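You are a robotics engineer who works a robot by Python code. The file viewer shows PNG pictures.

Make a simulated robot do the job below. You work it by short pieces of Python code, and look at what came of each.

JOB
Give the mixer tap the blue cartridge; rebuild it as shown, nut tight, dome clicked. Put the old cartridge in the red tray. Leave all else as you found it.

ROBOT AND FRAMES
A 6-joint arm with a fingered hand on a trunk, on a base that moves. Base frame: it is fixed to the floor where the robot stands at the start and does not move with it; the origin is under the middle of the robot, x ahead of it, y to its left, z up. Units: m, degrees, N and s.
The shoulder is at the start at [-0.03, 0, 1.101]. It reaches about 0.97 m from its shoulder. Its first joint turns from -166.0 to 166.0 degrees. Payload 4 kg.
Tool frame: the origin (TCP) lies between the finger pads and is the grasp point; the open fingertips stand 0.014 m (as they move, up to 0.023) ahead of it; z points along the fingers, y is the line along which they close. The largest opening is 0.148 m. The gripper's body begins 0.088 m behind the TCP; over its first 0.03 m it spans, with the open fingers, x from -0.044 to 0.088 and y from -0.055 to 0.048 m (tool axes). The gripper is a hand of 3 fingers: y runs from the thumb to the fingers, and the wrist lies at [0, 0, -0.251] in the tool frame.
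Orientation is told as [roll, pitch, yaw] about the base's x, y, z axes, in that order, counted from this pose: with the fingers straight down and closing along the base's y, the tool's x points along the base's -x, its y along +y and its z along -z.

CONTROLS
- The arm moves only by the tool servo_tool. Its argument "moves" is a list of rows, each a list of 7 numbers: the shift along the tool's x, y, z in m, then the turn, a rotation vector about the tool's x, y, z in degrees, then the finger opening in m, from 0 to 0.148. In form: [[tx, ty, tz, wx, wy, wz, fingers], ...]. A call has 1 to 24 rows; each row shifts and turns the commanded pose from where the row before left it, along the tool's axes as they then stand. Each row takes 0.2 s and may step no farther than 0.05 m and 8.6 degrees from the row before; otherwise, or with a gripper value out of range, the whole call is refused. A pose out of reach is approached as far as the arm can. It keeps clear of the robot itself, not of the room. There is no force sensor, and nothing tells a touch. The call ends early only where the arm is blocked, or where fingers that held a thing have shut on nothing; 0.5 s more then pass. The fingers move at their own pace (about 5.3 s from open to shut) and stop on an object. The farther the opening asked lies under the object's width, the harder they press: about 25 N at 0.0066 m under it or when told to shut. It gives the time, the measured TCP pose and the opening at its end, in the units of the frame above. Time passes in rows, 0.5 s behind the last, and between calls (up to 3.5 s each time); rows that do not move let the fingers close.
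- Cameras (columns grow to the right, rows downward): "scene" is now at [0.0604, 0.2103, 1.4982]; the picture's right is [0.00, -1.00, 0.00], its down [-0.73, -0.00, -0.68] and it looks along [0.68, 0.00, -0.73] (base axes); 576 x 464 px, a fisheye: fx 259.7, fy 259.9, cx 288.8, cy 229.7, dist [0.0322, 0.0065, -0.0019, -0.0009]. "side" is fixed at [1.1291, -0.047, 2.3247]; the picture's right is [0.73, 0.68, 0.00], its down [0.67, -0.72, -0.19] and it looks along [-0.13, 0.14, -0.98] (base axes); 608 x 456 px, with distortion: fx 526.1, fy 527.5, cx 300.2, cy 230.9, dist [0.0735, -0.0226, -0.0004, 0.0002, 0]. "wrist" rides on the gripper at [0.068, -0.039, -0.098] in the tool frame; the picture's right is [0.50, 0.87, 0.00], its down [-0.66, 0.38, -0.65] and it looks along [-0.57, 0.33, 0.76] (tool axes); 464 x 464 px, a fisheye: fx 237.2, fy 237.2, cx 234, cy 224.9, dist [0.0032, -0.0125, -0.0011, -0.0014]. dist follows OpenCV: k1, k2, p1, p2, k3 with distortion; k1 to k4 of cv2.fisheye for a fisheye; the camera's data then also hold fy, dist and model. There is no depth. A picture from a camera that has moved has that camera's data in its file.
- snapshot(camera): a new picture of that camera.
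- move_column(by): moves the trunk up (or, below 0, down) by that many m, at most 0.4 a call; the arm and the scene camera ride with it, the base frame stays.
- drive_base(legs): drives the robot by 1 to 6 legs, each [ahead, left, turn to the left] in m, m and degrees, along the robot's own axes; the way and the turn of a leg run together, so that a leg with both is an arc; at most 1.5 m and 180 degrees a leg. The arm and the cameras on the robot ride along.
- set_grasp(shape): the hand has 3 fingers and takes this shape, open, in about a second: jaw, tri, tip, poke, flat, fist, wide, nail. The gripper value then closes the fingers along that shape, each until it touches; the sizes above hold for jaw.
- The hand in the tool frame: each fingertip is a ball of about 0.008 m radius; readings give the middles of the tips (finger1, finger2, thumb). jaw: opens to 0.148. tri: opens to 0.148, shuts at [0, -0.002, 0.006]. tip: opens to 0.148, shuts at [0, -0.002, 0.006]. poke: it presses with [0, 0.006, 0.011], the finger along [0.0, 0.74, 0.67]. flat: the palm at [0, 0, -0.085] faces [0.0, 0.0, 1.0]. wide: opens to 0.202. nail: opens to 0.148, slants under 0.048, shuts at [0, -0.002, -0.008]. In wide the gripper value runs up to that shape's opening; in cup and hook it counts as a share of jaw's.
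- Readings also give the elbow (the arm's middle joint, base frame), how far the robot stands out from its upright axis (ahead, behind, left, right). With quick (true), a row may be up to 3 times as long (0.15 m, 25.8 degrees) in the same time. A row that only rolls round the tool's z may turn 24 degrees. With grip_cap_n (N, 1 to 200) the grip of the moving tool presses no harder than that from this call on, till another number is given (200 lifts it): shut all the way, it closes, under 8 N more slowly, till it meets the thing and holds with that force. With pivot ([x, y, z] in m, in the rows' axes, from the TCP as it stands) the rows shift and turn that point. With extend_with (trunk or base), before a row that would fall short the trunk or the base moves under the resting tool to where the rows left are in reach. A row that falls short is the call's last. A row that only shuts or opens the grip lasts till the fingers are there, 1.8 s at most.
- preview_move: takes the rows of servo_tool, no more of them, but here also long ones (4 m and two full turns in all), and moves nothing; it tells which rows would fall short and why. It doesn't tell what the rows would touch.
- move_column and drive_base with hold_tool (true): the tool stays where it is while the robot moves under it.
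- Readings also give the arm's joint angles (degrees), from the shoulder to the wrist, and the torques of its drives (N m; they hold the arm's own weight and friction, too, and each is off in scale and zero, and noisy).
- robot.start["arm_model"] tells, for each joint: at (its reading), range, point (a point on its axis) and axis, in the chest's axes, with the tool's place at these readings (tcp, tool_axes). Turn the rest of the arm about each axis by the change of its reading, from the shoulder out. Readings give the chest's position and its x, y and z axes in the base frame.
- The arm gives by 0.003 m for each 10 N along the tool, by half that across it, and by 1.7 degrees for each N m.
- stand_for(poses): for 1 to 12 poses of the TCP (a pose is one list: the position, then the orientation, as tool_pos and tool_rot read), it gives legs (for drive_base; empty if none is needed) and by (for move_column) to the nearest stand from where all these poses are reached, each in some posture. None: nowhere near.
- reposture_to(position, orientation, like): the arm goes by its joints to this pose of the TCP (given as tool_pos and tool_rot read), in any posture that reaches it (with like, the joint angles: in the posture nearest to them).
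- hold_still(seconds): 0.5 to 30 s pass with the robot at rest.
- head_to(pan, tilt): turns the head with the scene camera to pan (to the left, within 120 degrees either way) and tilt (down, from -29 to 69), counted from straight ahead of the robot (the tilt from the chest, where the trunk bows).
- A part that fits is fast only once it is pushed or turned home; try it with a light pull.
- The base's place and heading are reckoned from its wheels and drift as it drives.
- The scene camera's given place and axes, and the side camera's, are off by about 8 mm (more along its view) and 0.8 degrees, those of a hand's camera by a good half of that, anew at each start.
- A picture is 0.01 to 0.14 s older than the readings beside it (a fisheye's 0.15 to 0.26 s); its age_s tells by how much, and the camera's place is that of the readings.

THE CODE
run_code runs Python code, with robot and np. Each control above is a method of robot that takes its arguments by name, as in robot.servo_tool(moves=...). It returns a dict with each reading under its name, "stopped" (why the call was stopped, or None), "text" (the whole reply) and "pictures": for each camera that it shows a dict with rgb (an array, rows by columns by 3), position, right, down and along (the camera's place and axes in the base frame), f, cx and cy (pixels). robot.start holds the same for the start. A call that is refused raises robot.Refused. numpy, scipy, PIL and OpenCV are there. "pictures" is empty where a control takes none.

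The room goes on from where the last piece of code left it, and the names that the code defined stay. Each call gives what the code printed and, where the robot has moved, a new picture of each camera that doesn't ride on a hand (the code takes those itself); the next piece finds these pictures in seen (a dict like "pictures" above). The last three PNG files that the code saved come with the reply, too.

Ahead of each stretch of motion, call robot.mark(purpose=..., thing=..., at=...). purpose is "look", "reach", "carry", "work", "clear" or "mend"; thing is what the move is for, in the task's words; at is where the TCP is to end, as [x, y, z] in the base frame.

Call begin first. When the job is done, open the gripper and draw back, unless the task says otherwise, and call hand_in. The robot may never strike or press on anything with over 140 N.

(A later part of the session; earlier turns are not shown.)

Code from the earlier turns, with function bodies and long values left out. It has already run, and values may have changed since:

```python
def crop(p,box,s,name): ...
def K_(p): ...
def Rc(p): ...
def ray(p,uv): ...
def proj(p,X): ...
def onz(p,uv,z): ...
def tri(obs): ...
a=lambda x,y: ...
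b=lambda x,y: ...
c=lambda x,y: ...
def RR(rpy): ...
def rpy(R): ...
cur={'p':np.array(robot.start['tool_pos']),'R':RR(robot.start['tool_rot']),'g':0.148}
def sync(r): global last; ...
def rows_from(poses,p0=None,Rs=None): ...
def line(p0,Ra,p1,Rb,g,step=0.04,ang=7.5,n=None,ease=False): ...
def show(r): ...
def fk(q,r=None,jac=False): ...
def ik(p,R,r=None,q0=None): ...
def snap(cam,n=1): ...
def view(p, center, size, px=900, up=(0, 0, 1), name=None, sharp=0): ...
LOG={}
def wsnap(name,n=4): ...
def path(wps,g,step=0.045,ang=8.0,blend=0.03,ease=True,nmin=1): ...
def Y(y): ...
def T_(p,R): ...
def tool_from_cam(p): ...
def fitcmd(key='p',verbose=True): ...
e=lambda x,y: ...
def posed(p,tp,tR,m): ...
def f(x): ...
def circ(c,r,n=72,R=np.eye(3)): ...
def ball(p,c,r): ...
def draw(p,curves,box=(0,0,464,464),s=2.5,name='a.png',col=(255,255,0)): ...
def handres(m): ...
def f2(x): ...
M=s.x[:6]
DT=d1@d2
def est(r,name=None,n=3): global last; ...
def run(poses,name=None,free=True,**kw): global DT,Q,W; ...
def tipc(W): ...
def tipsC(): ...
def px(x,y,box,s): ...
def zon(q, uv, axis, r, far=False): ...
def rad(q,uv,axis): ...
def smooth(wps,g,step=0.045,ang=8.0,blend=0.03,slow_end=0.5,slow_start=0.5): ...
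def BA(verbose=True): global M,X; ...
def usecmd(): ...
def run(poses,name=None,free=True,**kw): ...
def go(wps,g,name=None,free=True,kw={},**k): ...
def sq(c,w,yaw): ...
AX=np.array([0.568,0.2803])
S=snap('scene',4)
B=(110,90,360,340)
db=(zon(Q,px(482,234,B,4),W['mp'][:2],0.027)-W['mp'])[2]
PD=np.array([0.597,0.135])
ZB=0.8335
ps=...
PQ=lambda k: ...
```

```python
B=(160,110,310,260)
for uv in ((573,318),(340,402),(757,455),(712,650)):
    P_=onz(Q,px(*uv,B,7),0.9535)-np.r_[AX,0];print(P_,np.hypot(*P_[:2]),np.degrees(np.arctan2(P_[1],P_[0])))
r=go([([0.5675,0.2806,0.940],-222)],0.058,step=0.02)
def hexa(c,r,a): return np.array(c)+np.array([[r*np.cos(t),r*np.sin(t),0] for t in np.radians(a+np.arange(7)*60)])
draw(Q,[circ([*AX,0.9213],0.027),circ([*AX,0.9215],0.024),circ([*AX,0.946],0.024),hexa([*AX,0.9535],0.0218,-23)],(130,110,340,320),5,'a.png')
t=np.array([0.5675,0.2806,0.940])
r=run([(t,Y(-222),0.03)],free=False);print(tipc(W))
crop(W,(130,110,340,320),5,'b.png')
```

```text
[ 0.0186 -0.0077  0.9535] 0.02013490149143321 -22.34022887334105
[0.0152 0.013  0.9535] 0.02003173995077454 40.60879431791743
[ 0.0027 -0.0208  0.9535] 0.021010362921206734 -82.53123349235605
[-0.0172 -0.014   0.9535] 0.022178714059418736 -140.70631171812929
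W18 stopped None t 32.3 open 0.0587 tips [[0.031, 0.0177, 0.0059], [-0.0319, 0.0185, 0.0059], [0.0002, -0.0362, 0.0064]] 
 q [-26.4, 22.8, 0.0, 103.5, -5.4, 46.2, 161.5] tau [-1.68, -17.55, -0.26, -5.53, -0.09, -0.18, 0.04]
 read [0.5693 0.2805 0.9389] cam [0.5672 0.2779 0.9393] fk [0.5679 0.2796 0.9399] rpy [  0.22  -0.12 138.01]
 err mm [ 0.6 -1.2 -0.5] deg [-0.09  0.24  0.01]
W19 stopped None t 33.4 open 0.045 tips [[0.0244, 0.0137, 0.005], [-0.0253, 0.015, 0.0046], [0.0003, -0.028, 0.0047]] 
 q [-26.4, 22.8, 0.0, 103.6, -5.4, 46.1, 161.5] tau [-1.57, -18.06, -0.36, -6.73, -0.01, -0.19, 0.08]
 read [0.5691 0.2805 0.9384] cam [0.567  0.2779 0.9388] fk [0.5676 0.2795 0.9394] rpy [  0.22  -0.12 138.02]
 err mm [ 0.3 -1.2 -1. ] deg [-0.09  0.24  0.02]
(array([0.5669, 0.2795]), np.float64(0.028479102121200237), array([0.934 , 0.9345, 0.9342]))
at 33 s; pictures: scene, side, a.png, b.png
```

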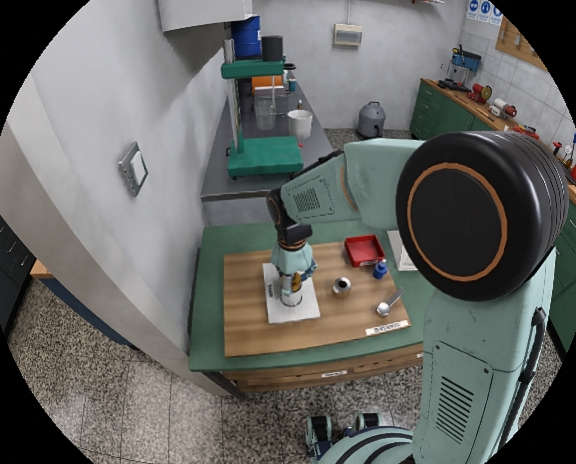

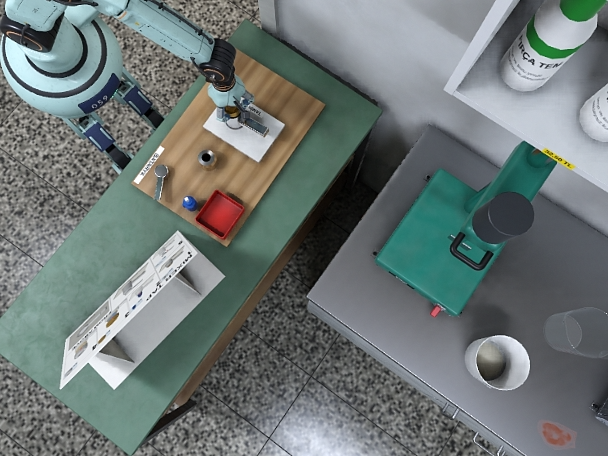

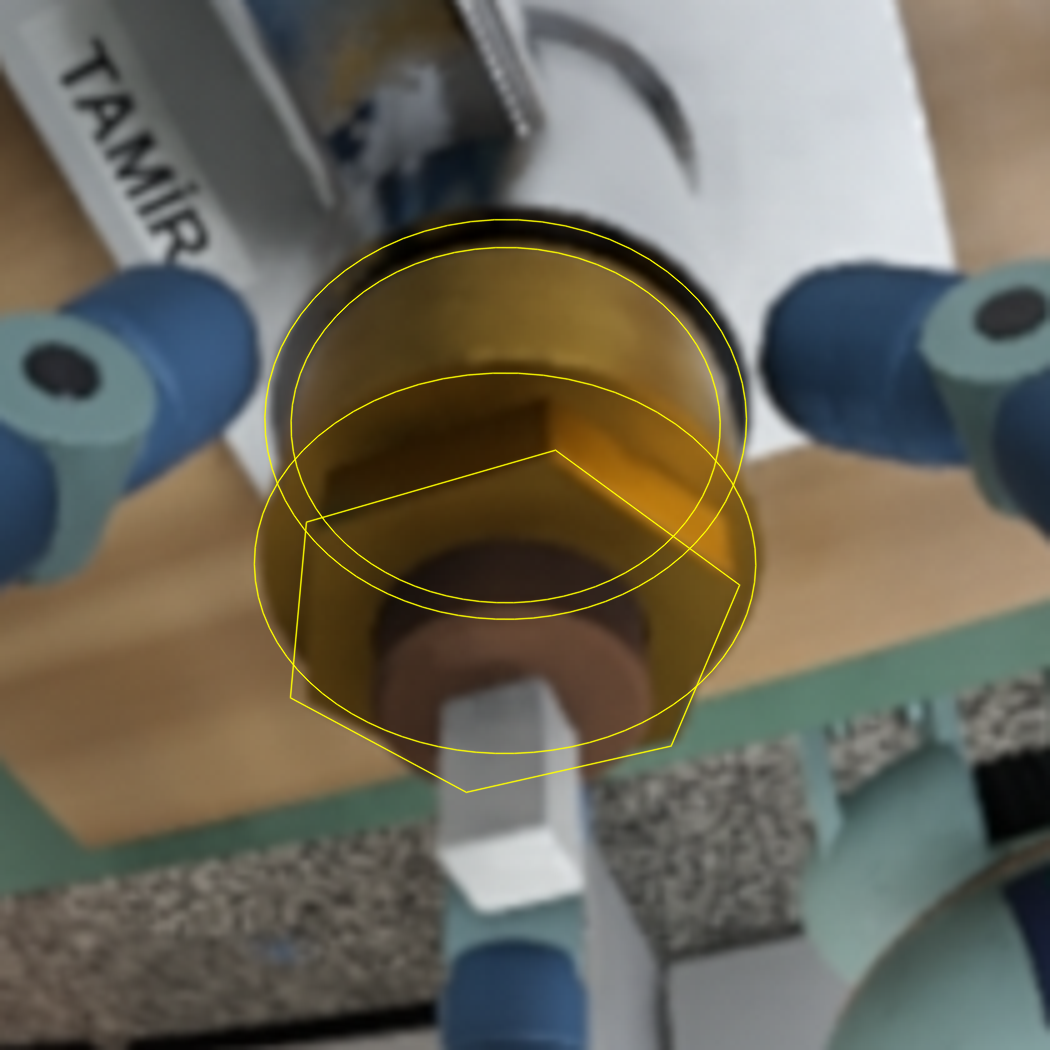

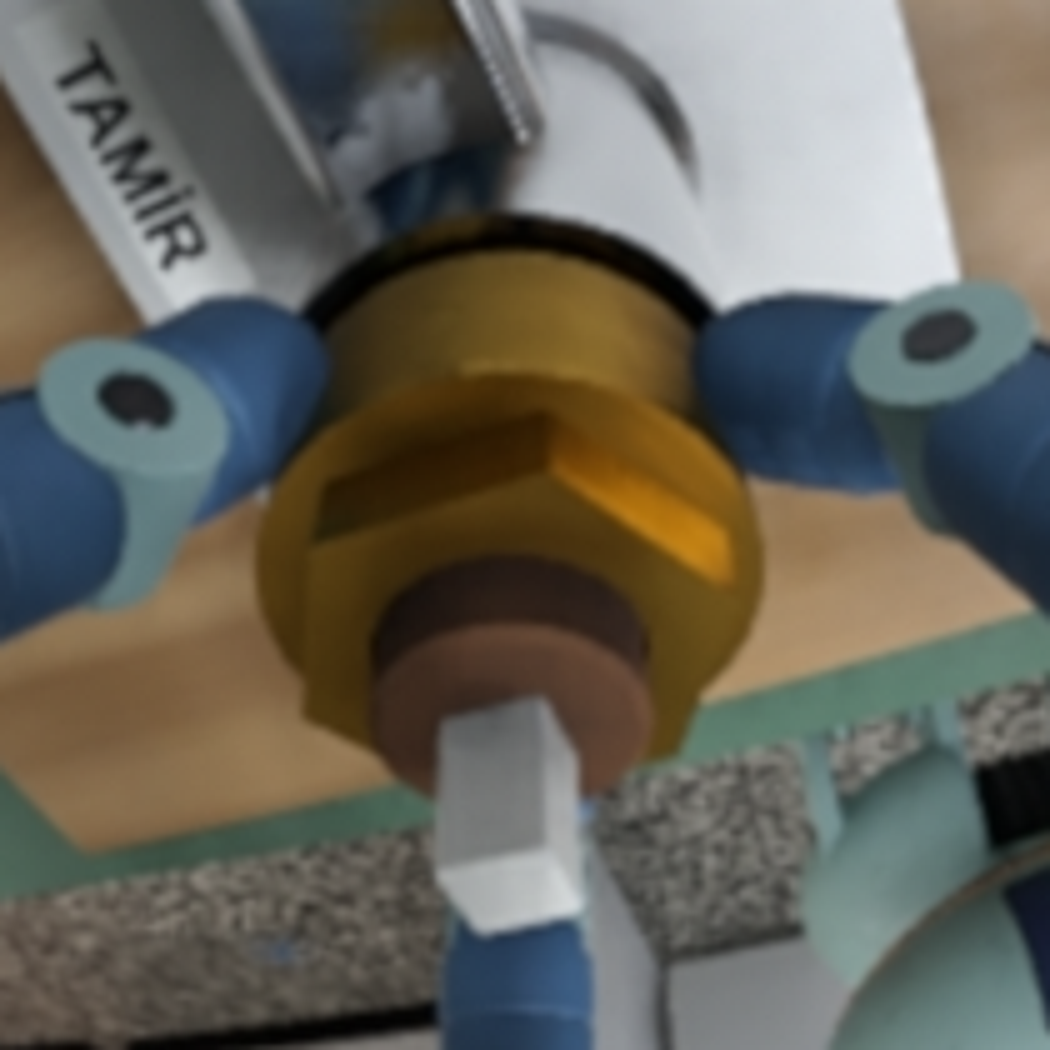

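```python
NX=np.array([0.5676,0.2803])
robot.mark(purpose='work',thing='nut',at=[*NX,0.943])
r=run([(np.r_[NX,0.940],Y(y),0.03) for y in (-219,-214,-207,-199,-191,-183)],free=False);cur['yaw']=-183
print(tipc(W))
crop(W,(130,110,340,320),5,'b.png')
```

```text
W20 stopped None t 35.0 open 0.0444 tips [[0.0244, 0.0137, 0.005], [-0.0253, 0.015, 0.0046], [0.0003, -0.028, 0.0047]] 
 q [-26.5, 22.7, 0.0, 103.7, -5.8, 45.9, 123.1] tau [-1.93, -18.18, -0.35, -5.02, 0.26, 0.61, -0.02]
 read [0.5692 0.2807 0.9387] cam [0.5673 0.2807 0.939 ] fk [0.5681 0.2793 0.9398] rpy [  0.32   0.02 176.9 ]
 err mm [ 0.6 -0.3 -0.7] deg [-0.32 -0.   -0.1 ]
(array([0.5673, 0.2796]), np.float64(0.028479362008606617), array([0.9344, 0.9348, 0.9345]))
at 35 s; pictures: scene, side, b.png
```

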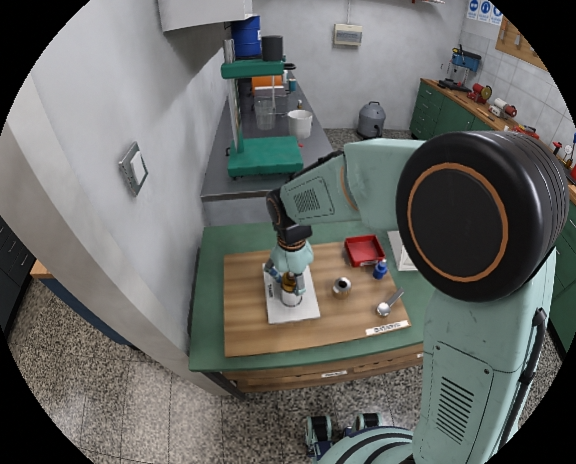

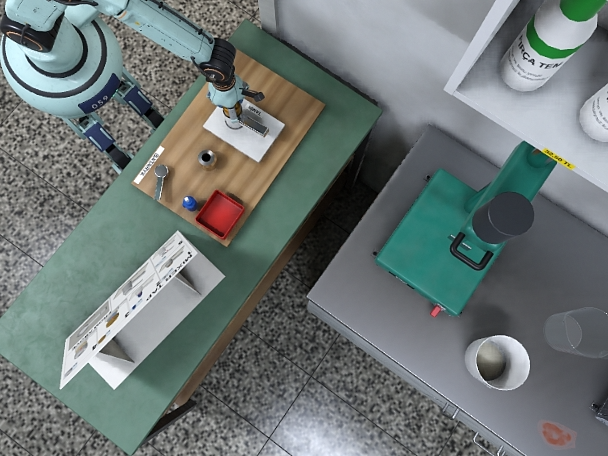

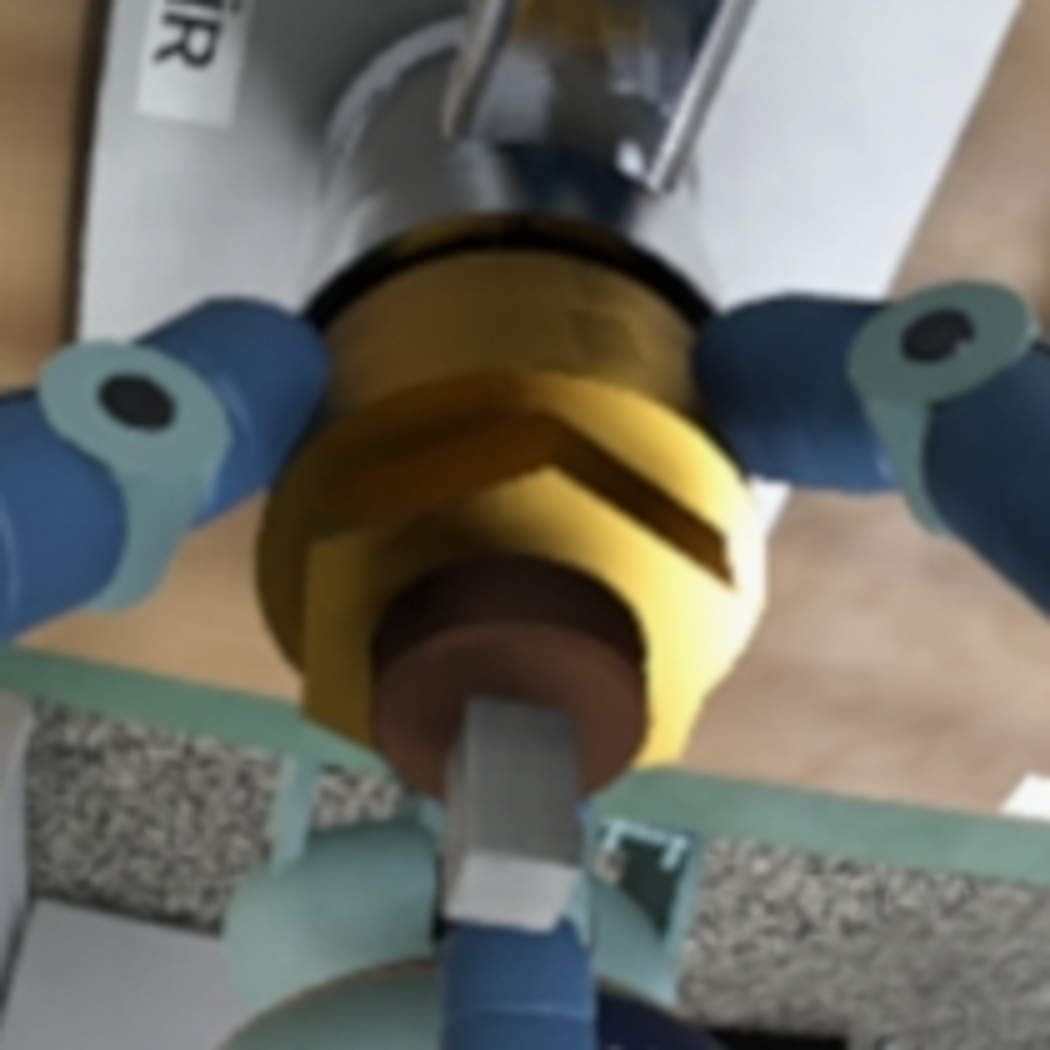

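```python
_rows_from=rows_from
def rows_from(poses,p0=None,Rs=None):
    return [[0.0 if abs(v)<1e-7 else v for v in row] for row in _rows_from(poses,p0,Rs)]
def turn(y1,z1,g,step=20,name=None,free=False,**kw):
    usecmd();y0=cur['yaw'];p0=cur['p'].copy();n=int(np.ceil(abs(y1-y0)/step))
    try:
        r=run([(np.r_[p0[:2],p0[2]+(z1-p0[2])*i/n],Y(y0+(y1-y0)*i/n),g) for i in range(1,n+1)],name,free,**kw)
    except robot.Refused as ex:
        print('refused',ex)
        sg=np.sign(y1-y0);m=int(np.ceil((abs(y1-y0)-24)/step/2));dy=(abs(y1-y0)-24)/(2*m);dz=(z1-p0[2])/3
        seq=[(8,dz)]+[(dy,0)]*m+[(8,dz)]+[(dy,0)]*m+[(8,dz)];c=np.cumsum(seq,0)
        r=run([(p0+[0,0,z],Y(y0+sg*y),g) for y,z in c],name,free,**kw)
    cur['yaw']=y1;usecmd();return r
r=turn(102,0.944,0.03)
print(tipc(W))
crop(W,(130,110,340,320),5,'b.png')
```

```text
W21 stopped None t 38.5 open 0.0441 tips [[0.0244, 0.0137, 0.005], [-0.0258, 0.0142, 0.0068], [0.0003, -0.028, 0.0047]] 
 q [-26.4, 22.4, 0.0, 103.8, -5.4, 46.2, -162.3] tau [-1.32, -24.41, -0.08, -10.5, 0.01, -0.44, -0.02]
 read [0.5677 0.279  0.9418] cam [0.5677 0.2797 0.9409] fk [0.5669 0.2789 0.9419] rpy [  0.2    0.06 101.85]
 err mm [-0.3 -1.2 -2.4] deg [-0.1   0.18 -0.15]
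(array([0.5666, 0.2798]), np.float64(0.02849291673316523), array([0.9367, 0.9349, 0.9368]))
at 38 s; pictures: scene, side, b.png
```

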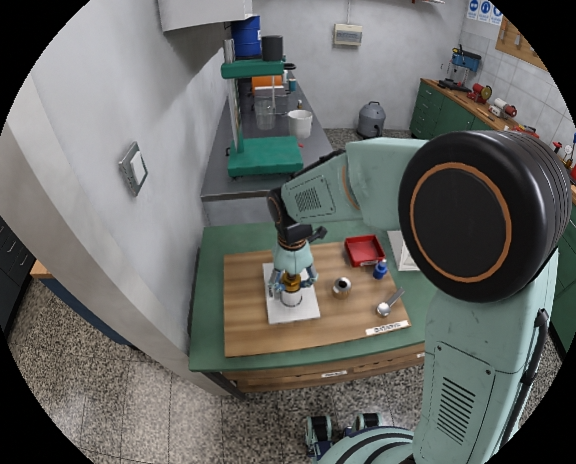

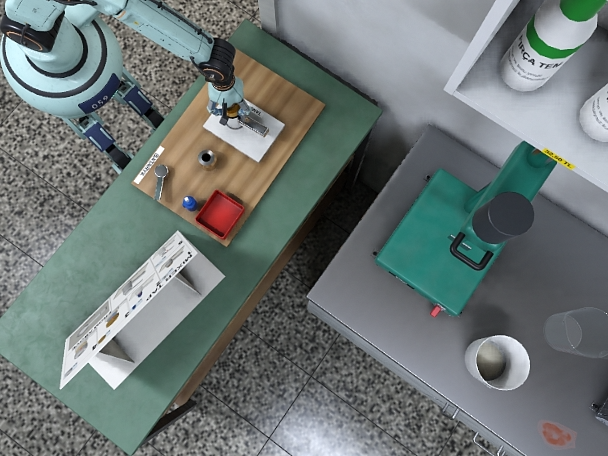

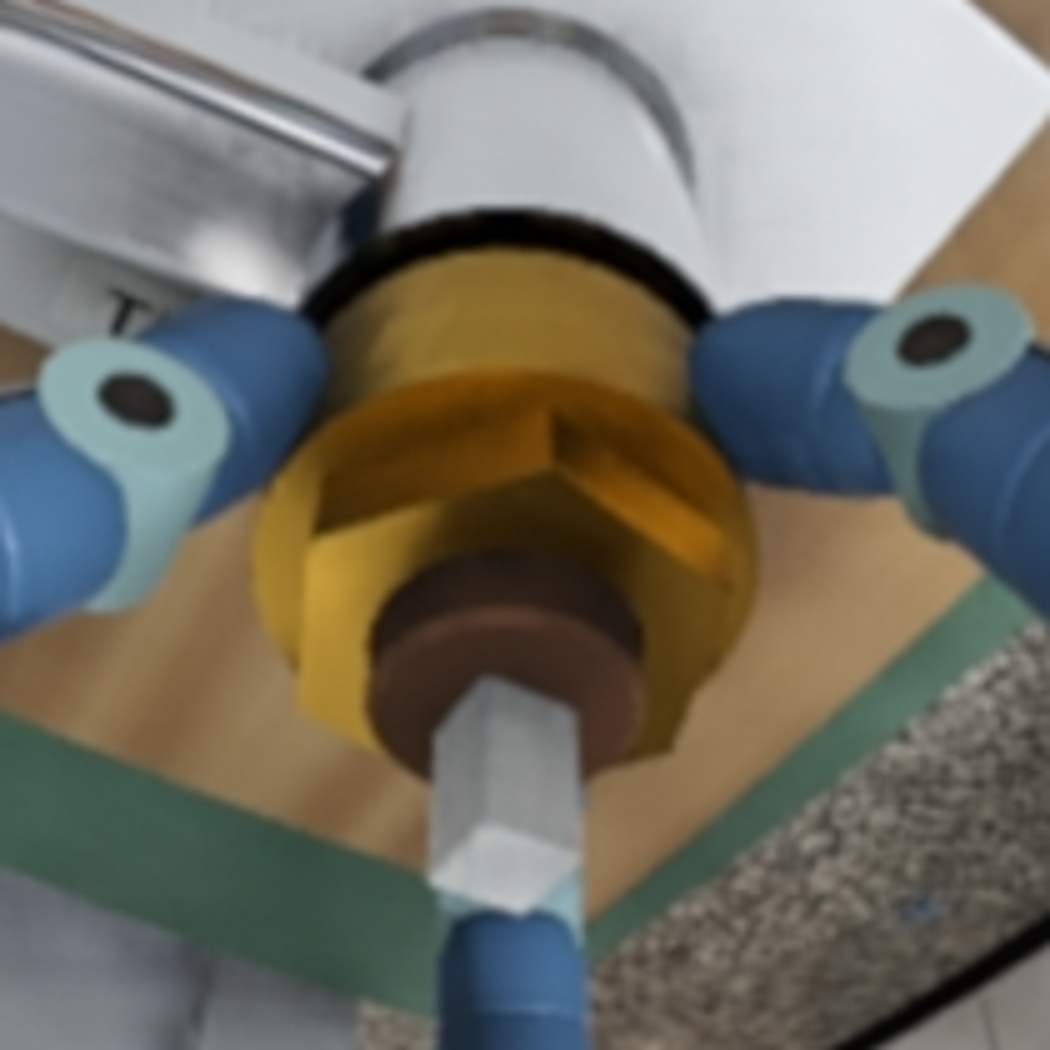

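```python
def regrip(y1,z,gopen=0.056,gshut=0.03,xy=None):
    usecmd();y0=cur['yaw'];n=int(np.ceil(abs(y1-y0)/23.5));p=np.r_[cur['p'][:2] if xy is None else xy,z]
    ps=[(p,Y(y0),gopen),(p,Y(y0),gopen)]+[(p,Y(y0+(y1-y0)*i/n),gopen) for i in range(1,n+1)]
    r=run(ps[:2]+ps[2:],free=True);cur['yaw']=y1
    return run([(p,Y(y1),gshut)],free=False)
usecmd();p=np.r_[NX,0.9415]
r=run([(p,Y(102),0.03),(p,Y(102),0.056)]+[(p,Y(102-324*i/14),0.056) for i in range(1,15)]);cur['yaw']=-222
crop(W,(130,110,340,320),4,'a.png')
r=run([(p,Y(-222),0.03)],free=False)
r=turn(-60,0.9435,0.03)
crop(W,(130,110,340,320),4,'b.png')
```

```text
W22 stopped None t 42.8 open 0.0559 tips [[0.0312, 0.0175, 0.0067], [-0.0313, 0.018, 0.006], [0.0003, -0.0345, 0.0044]] 
 q [-26.4, 22.4, 0.0, 103.8, -5.4, 46.1, 162.0] tau [-1.49, -17.06, -0.04, -5.86, -0.03, -0.03, 0.04]
 read [0.5675 0.2792 0.9421] cam [0.5667 0.2789 0.9412] fk [0.5672 0.2791 0.9419] rpy [  0.1   -0.03 137.53]
 err mm [-0.4 -1.2  0.3] deg [-0.05  0.09 -0.47]
W23 stopped None t 43.6 open 0.0453 tips [[0.0252, 0.015, 0.0049], [-0.0238, 0.0135, 0.0045], [-0.0004, -0.0298, 0.0048]] 
 q [-26.4, 22.4, 0.0, 103.9, -5.4, 46.0, 161.8] tau [-0.92, -17.72, -0.13, -5.93, -0.13, -0.14, 0.04]
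 read [0.5673 0.2789 0.9413] cam [0.5664 0.2794 0.9384] fk [0.5668 0.279  0.9414] rpy [  0.02   0.   137.77]
 err mm [-0.8 -1.2 -0.9] deg [-0.01  0.01 -0.23]
W24 stopped None t 45.9 open 0.0453 tips [[0.0247, 0.0149, 0.0053], [-0.0244, 0.014, 0.0051], [0.0005, -0.029, 0.0044]] 
 q [-26.3, 22.5, 0.0, 103.5, -5.2, 46.3, -0.9] tau [-1.07, -19.86, -0.39, -5.96, -0.37, 0.74, 0.01]
 read [0.5703 0.281  0.9406] cam [0.5698 0.281  0.9419] fk [0.5686 0.2792 0.9424] rpy [ -0.04   0.07 -59.82]
 err mm [ 1.7 -0.2 -1.7] deg [0.04 0.07 0.18]
at 46 s; pictures: scene, side, a.png, b.png
```

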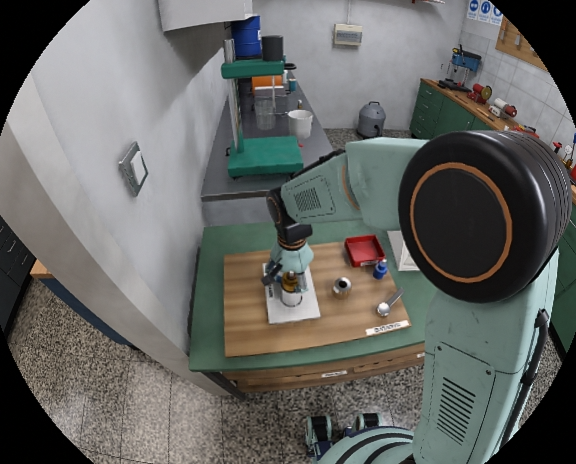

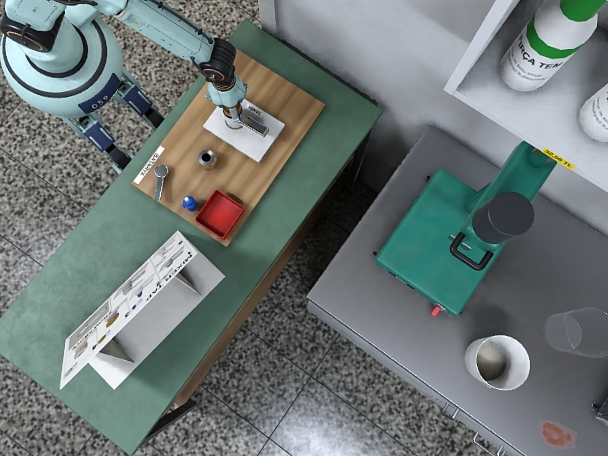

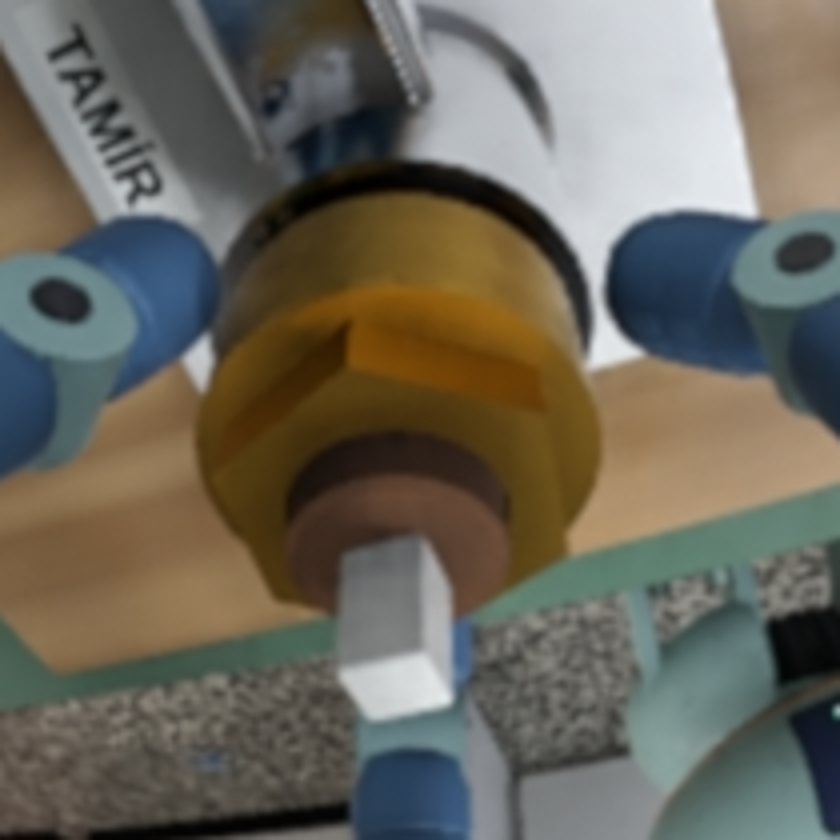

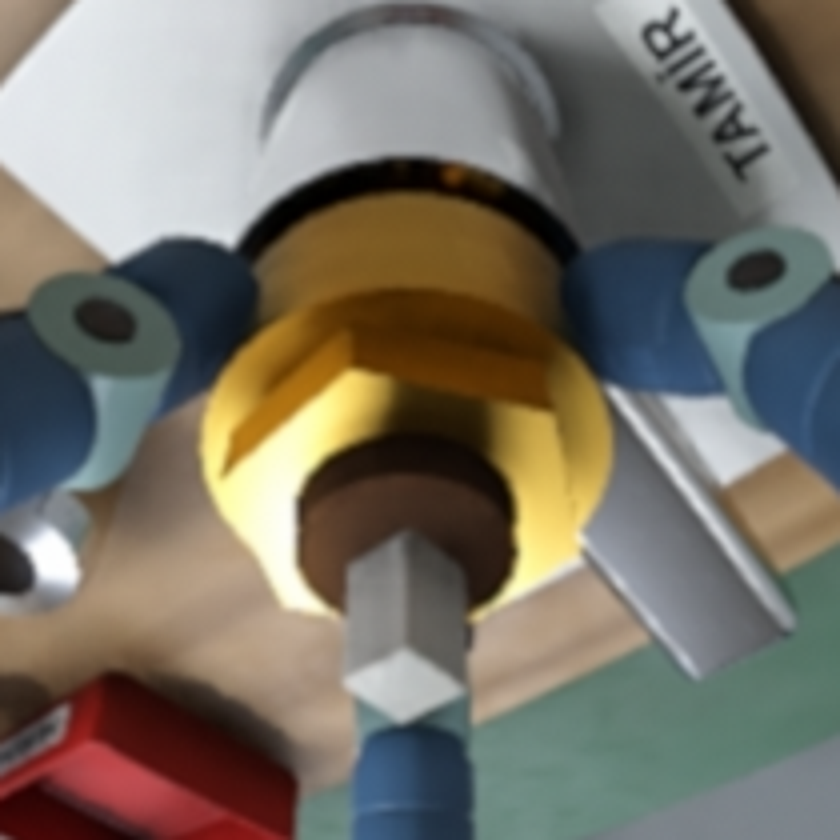

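```python
r=turn(102,0.946,0.03)
crop(W,(130,110,340,320),4,'b.png')
```

```text
W25 stopped None t 48.1 open 0.0453 tips [[0.0257, 0.0136, 0.0054], [-0.0244, 0.014, 0.0051], [0.0001, -0.0301, 0.0049]] 
 q [-26.6, 22.2, 0.0, 103.9, -5.6, 46.3, -162.3] tau [-0.24, -22.66, -0.35, -8.39, -0.53, -0.07, 0.05]
 read [0.5667 0.2796 0.9422] cam [0.5667 0.2804 0.9414] fk [0.5659 0.2796 0.9433] rpy [  0.11   0.17 102.12]
 err mm [-1.3 -0.5 -3.5] deg [-0.19  0.08  0.12]
at 48 s; pictures: scene, side, b.png
```

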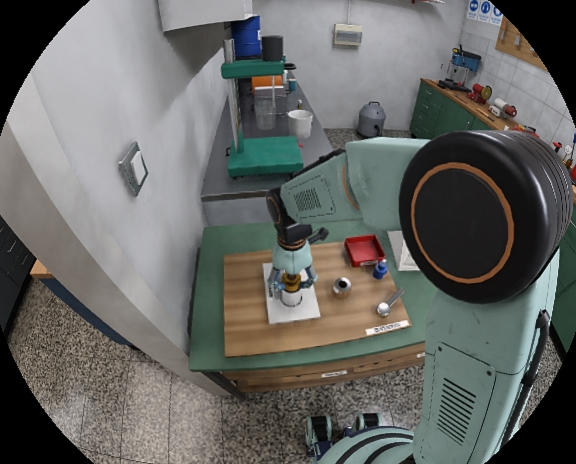

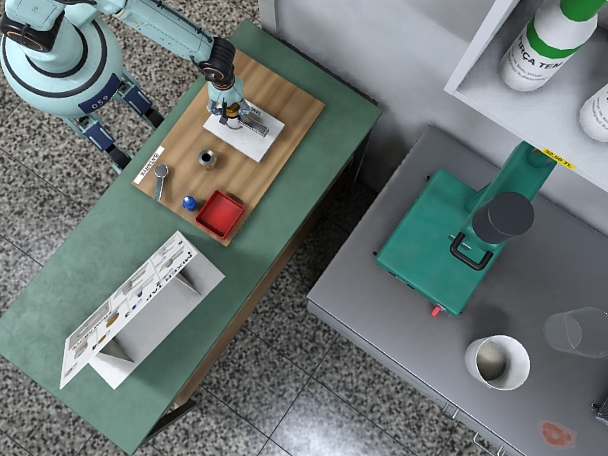

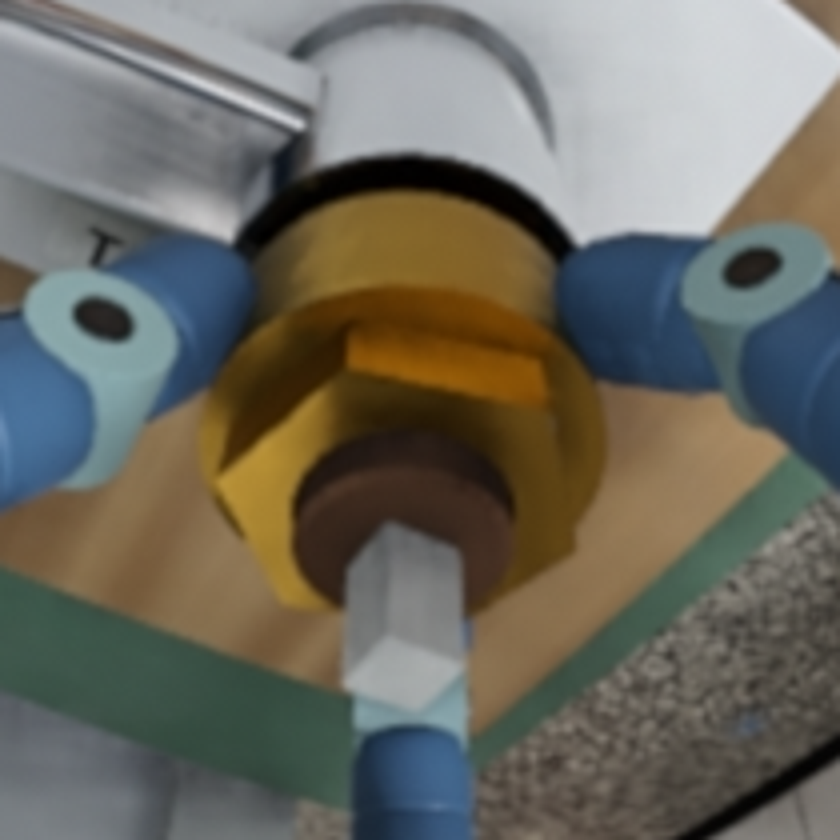

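```python
p=np.r_[NX,0.9433]
r=run([(p,Y(102),0.03),(p,Y(102),0.056)]+[(p,Y(102-324*i/14),0.056) for i in range(1,15)]);cur['yaw']=-222
crop(W,(130,110,340,320),4,'a.png')
r=run([(p,Y(-222),0.03)],free=False)
r=turn(-112,0.9475,0.03)
crop(W,(130,110,340,320),4,'b.png')
```

```text
W26 stopped None t 52.5 open 0.0564 tips [[0.0306, 0.0178, 0.0056], [-0.0307, 0.0183, 0.0062], [0.0007, -0.0359, 0.006]] 
 q [-26.3, 22.2, 0.0, 103.8, -5.3, 46.3, 161.3] tau [-1.2, -16.78, -0.16, -5.67, 0.07, -0.15, 0.06]
 read [0.5679 0.279  0.944 ] cam [0.5671 0.2783 0.9419] fk [0.5672 0.2783 0.9436] rpy [  0.06   0.01 138.08]
 err mm [-0.2 -1.8 -0. ] deg [-0.05  0.03  0.08]
W27 stopped None t 53.6 open 0.0466 tips [[0.0242, 0.0141, 0.005], [-0.0248, 0.0151, 0.0053], [-0.0002, -0.0305, 0.0058]] 
 q [-26.4, 22.2, 0.0, 103.9, -5.3, 46.1, 161.4] tau [-2.01, -18.2, -0.25, -5.72, 0.03, 0.29, 0.05]
 read [0.5686 0.2799 0.9423] cam [0.5671 0.2792 0.9416] fk [0.5669 0.2792 0.9432] rpy [  0.01   0.01 138.01]
 err mm [-0.2 -0.9 -0.7] deg [-0.01 -0.    0.01]
W28 stopped None t 55.3 open 0.0468 tips [[0.0242, 0.0141, 0.005], [-0.025, 0.0155, 0.0046], [-0.0002, -0.0305, 0.0058]] 
 q [-26.6, 22.3, 0.0, 103.5, -5.7, 46.4, 51.4] tau [-2.06, -21.14, -0.19, -7.73, 0.17, 0.66, -0.03]
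 read [0.5684 0.2801 0.943 ] cam [0.5684 0.2814 0.9426] fk [0.5683 0.2802 0.9443] rpy [   0.15   -0.14 -111.54]
 err mm [ 0.8  0.2 -3.9] deg [-0.18 -0.09  0.46]
at 55 s; pictures: scene, side, a.png, b.png
```

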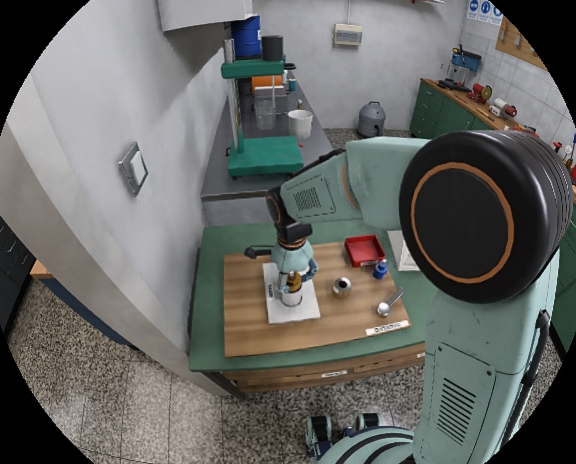

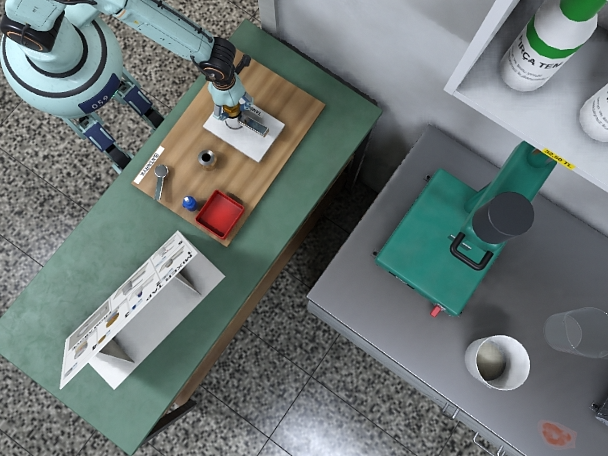

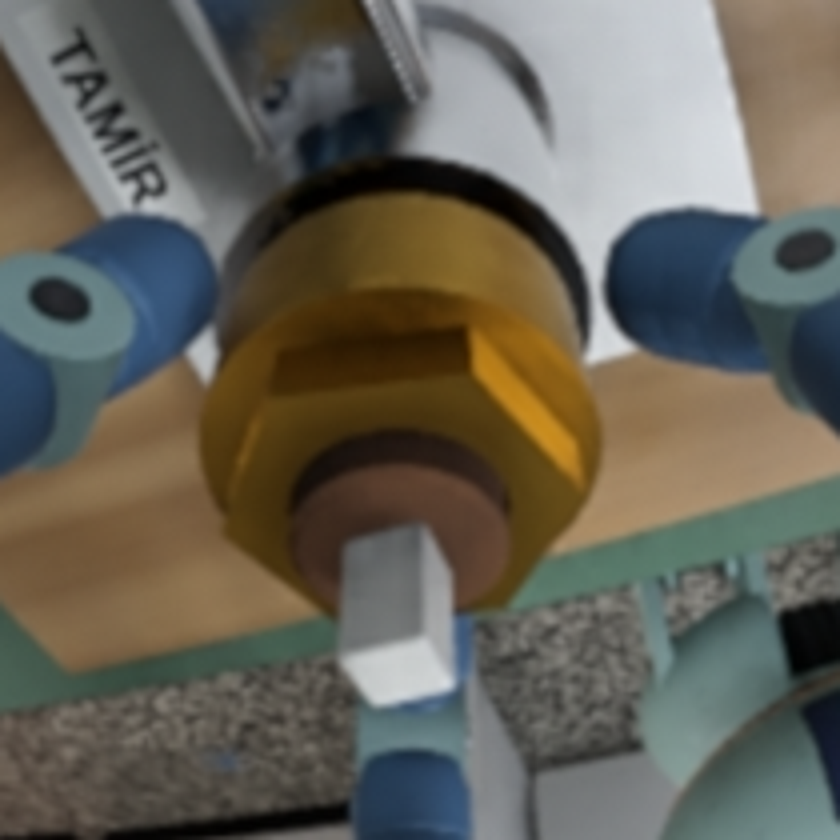

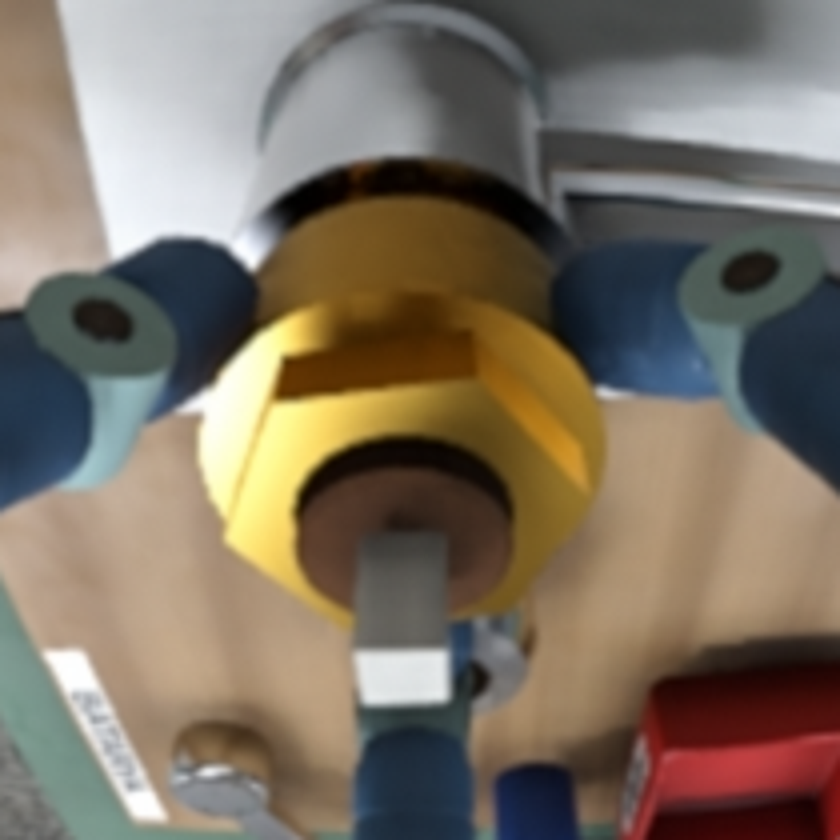

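```python
r=turn(102,0.9485,0.03)
crop(W,(130,110,340,320),4,'b.png')
```

```text
W29 stopped None t 57.8 open 0.0468 tips [[0.0246, 0.012, 0.0046], [-0.0255, 0.0137, 0.0056], [-0.0002, -0.0305, 0.0058]] 
 q [-26.4, 21.9, 0.0, 103.9, -5.3, 46.3, -162.6] tau [-1.84, -23.65, -0.12, -10.4, -0.2, -0.45, -0.01]
 read [0.5674 0.2796 0.945 ] cam [0.5663 0.2801 0.9457] fk [0.567  0.279  0.9457] rpy [ -0.02  -0.09 102.09]
 err mm [-0.7 -0.9 -3. ] deg [ 0.1  -0.    0.09]
at 58 s; pictures: scene, side, b.png
```

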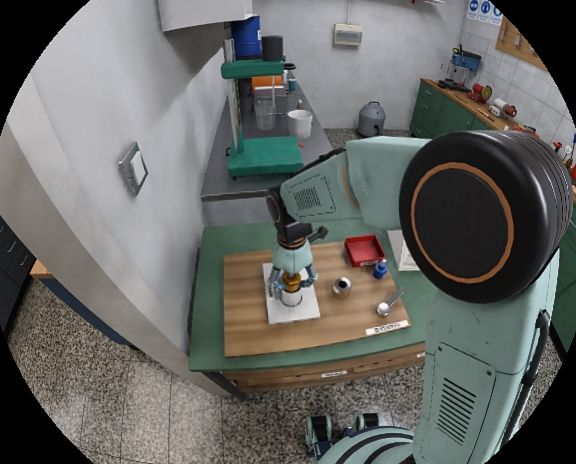

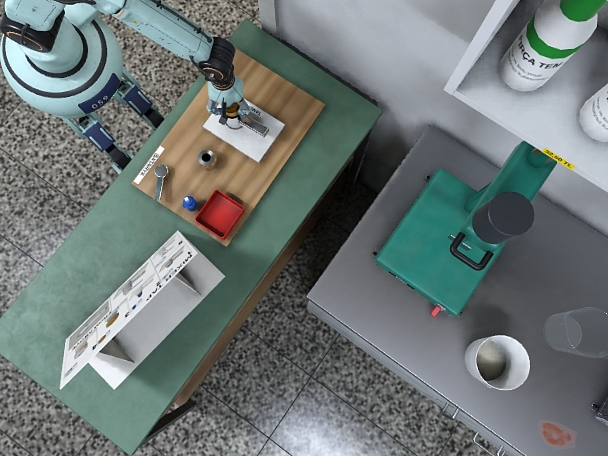

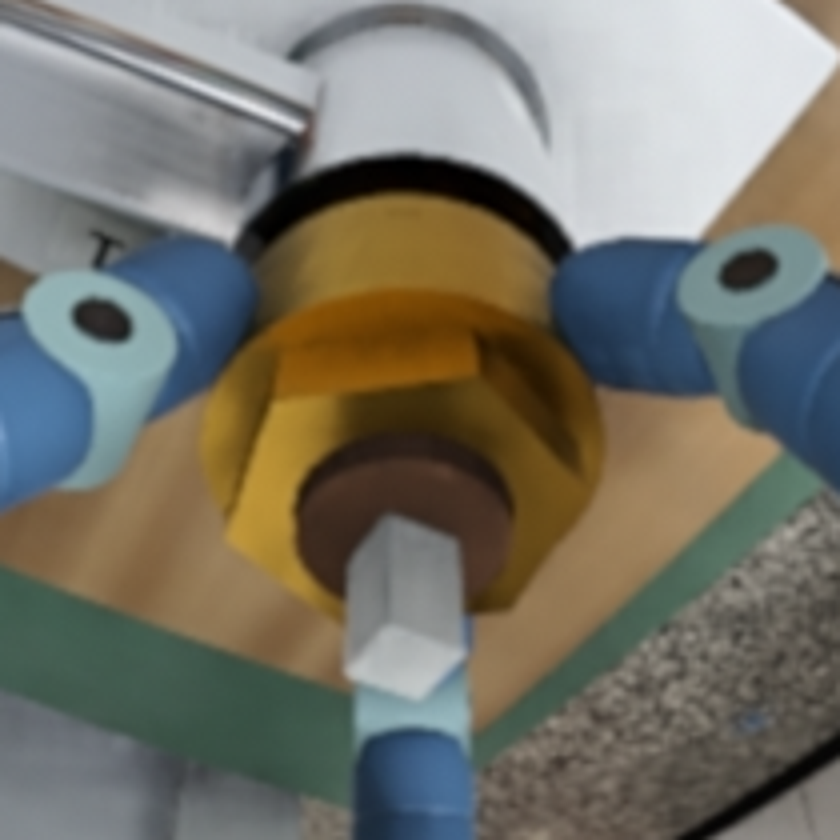

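```python
p=np.r_[NX,0.9451]
r=run([(p,Y(102),0.03),(p,Y(102),0.056)]+[(p,Y(102-324*i/14),0.056) for i in range(1,15)]);cur['yaw']=-222
crop(W,(130,110,340,320),4,'a.png')
r=run([(p,Y(-222),0.03)],free=False)
r=turn(-62,0.9495,0.03)
crop(W,(130,110,340,320),4,'b.png')
```

```text
W30 stopped None t 62.0 open 0.056 tips [[0.031, 0.0182, 0.0061], [-0.031, 0.0177, 0.006], [0.0003, -0.0356, 0.0055]] 
 q [-26.4, 22.1, 0.0, 103.4, -5.1, 46.9, 161.4] tau [-1.61, -16.53, -0.19, -6.12, -0.09, 0.0, 0.06]
 read [0.5685 0.28   0.9467] cam [0.5666 0.2801 0.9458] fk [0.5675 0.2797 0.9464] rpy [  0.13  -0.2  137.87]
 err mm [-0.1 -0.4  1.2] deg [ 0.04  0.23 -0.13]
W31 stopped None t 63.0 open 0.0431 tips [[0.0243, 0.014, 0.0062], [-0.0251, 0.0145, 0.005], [0.0, -0.0282, 0.0048]] 
 q [-26.4, 22.2, 0.0, 103.4, -5.2, 46.8, 161.2] tau [-1.11, -17.64, -0.3, -6.24, 0.11, 0.28, -0.01]
 read [0.5695 0.279  0.9448] cam [0.5676 0.2809 0.9444] fk [0.5677 0.2796 0.9456] rpy [  0.13  -0.19 138.17]
 err mm [ 0.5 -0.5 -0. ] deg [0.03 0.23 0.17]
W32 stopped None t 65.0 open 0.0428 tips [[0.0243, 0.014, 0.0062], [-0.0245, 0.0149, 0.0051], [0.0, -0.0282, 0.0048]] 
 q [-26.5, 21.9, 0.0, 103.7, -5.6, 46.7, 1.7] tau [0.3, -23.08, -0.07, -8.56, -0.55, -0.04, 0.02]
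 read [0.5683 0.2794 0.9464] cam [0.568  0.2786 0.9451] fk [0.5671 0.2786 0.9468] rpy [ -0.04  -0.19 -61.92]
 err mm [ 0.  -1.5 -3.2] deg [-0.18 -0.05  0.08]
at 65 s; pictures: scene, side, a.png, b.png
```

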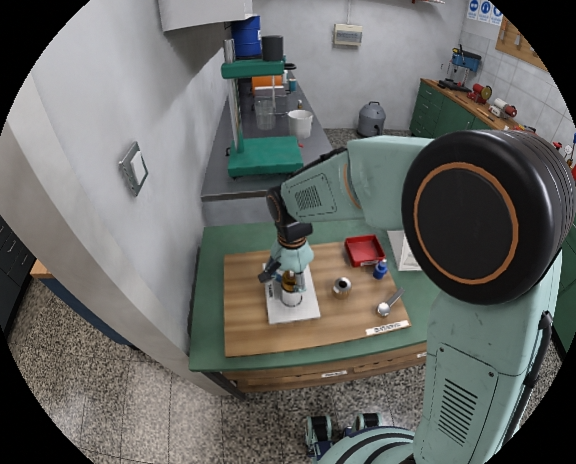

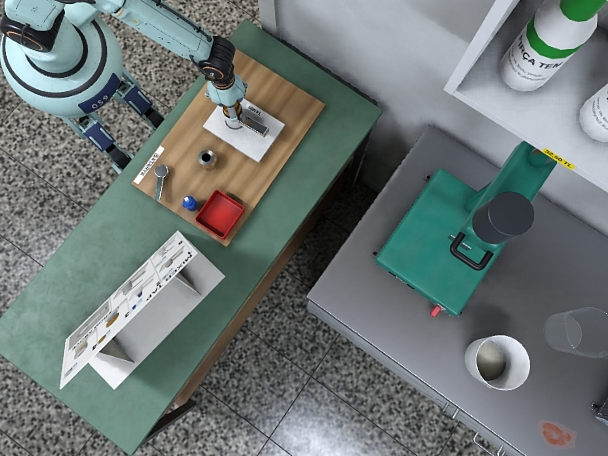

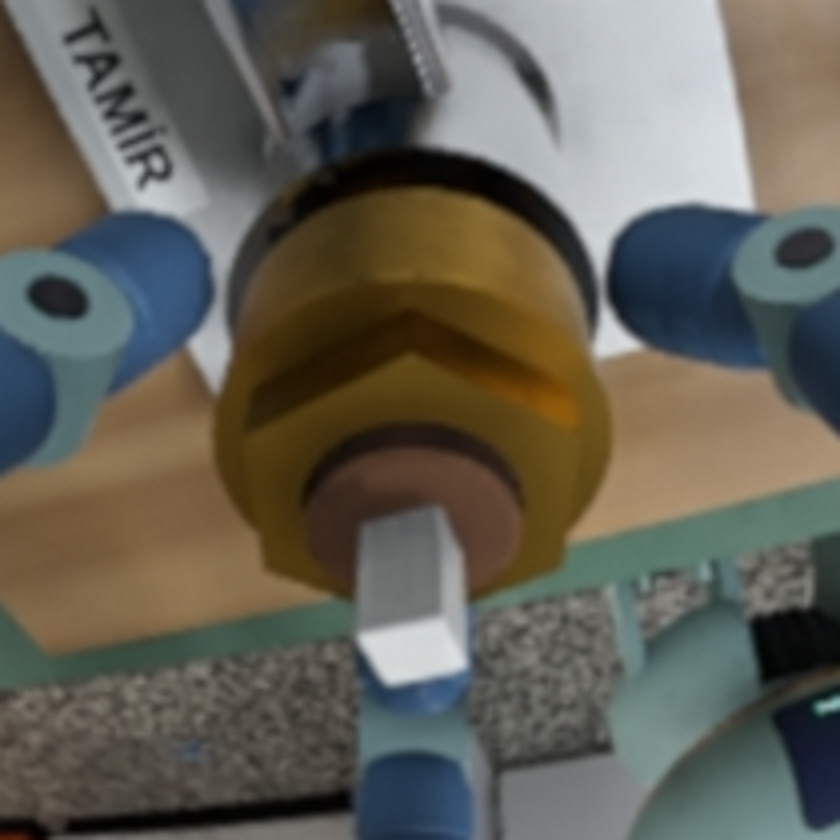

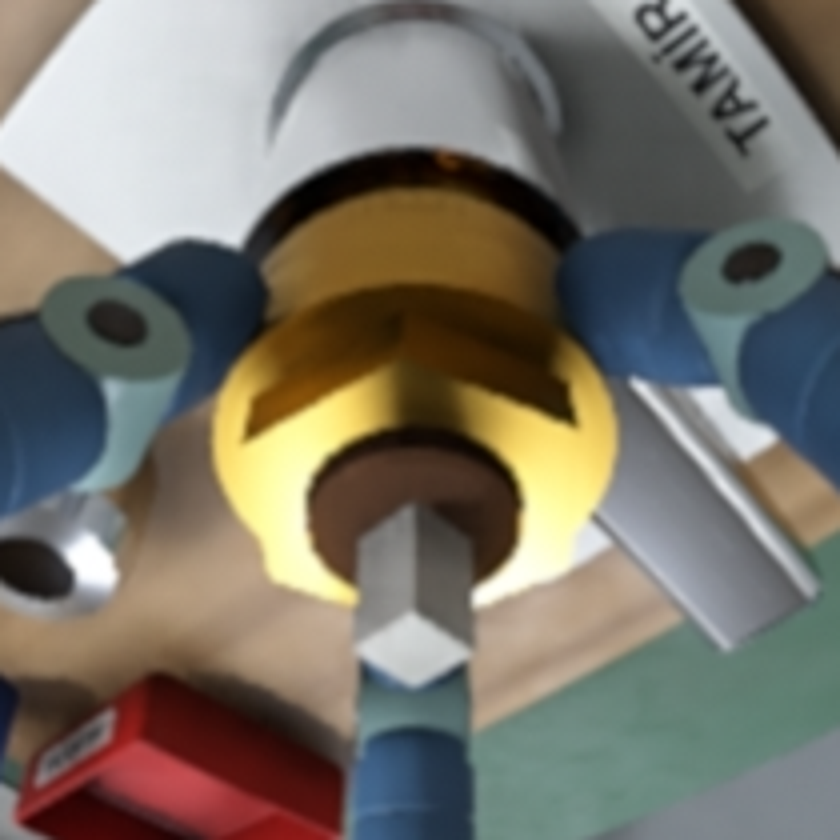

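```python
r=turn(102,0.9505,0.03)
crop(W,(130,110,340,320),4,'b.png')
```

```text
W33 stopped None t 67.2 open 0.0428 tips [[0.0243, 0.014, 0.0062], [-0.0245, 0.0149, 0.0051], [0.0, -0.0282, 0.0048]] 
 q [-26.5, 21.9, 0.0, 103.4, -5.4, 47.2, -162.4] tau [-2.19, -23.87, -0.07, -8.69, 0.14, 0.22, 0.07]
 read [0.5686 0.2804 0.9462] cam [0.5667 0.2797 0.9463] fk [0.567  0.2792 0.9482] rpy [  0.25   0.1  102.03]
 err mm [-0.3 -0.7 -3.3] deg [-0.15  0.22  0.03]
at 67 s; pictures: scene, side, b.png
```

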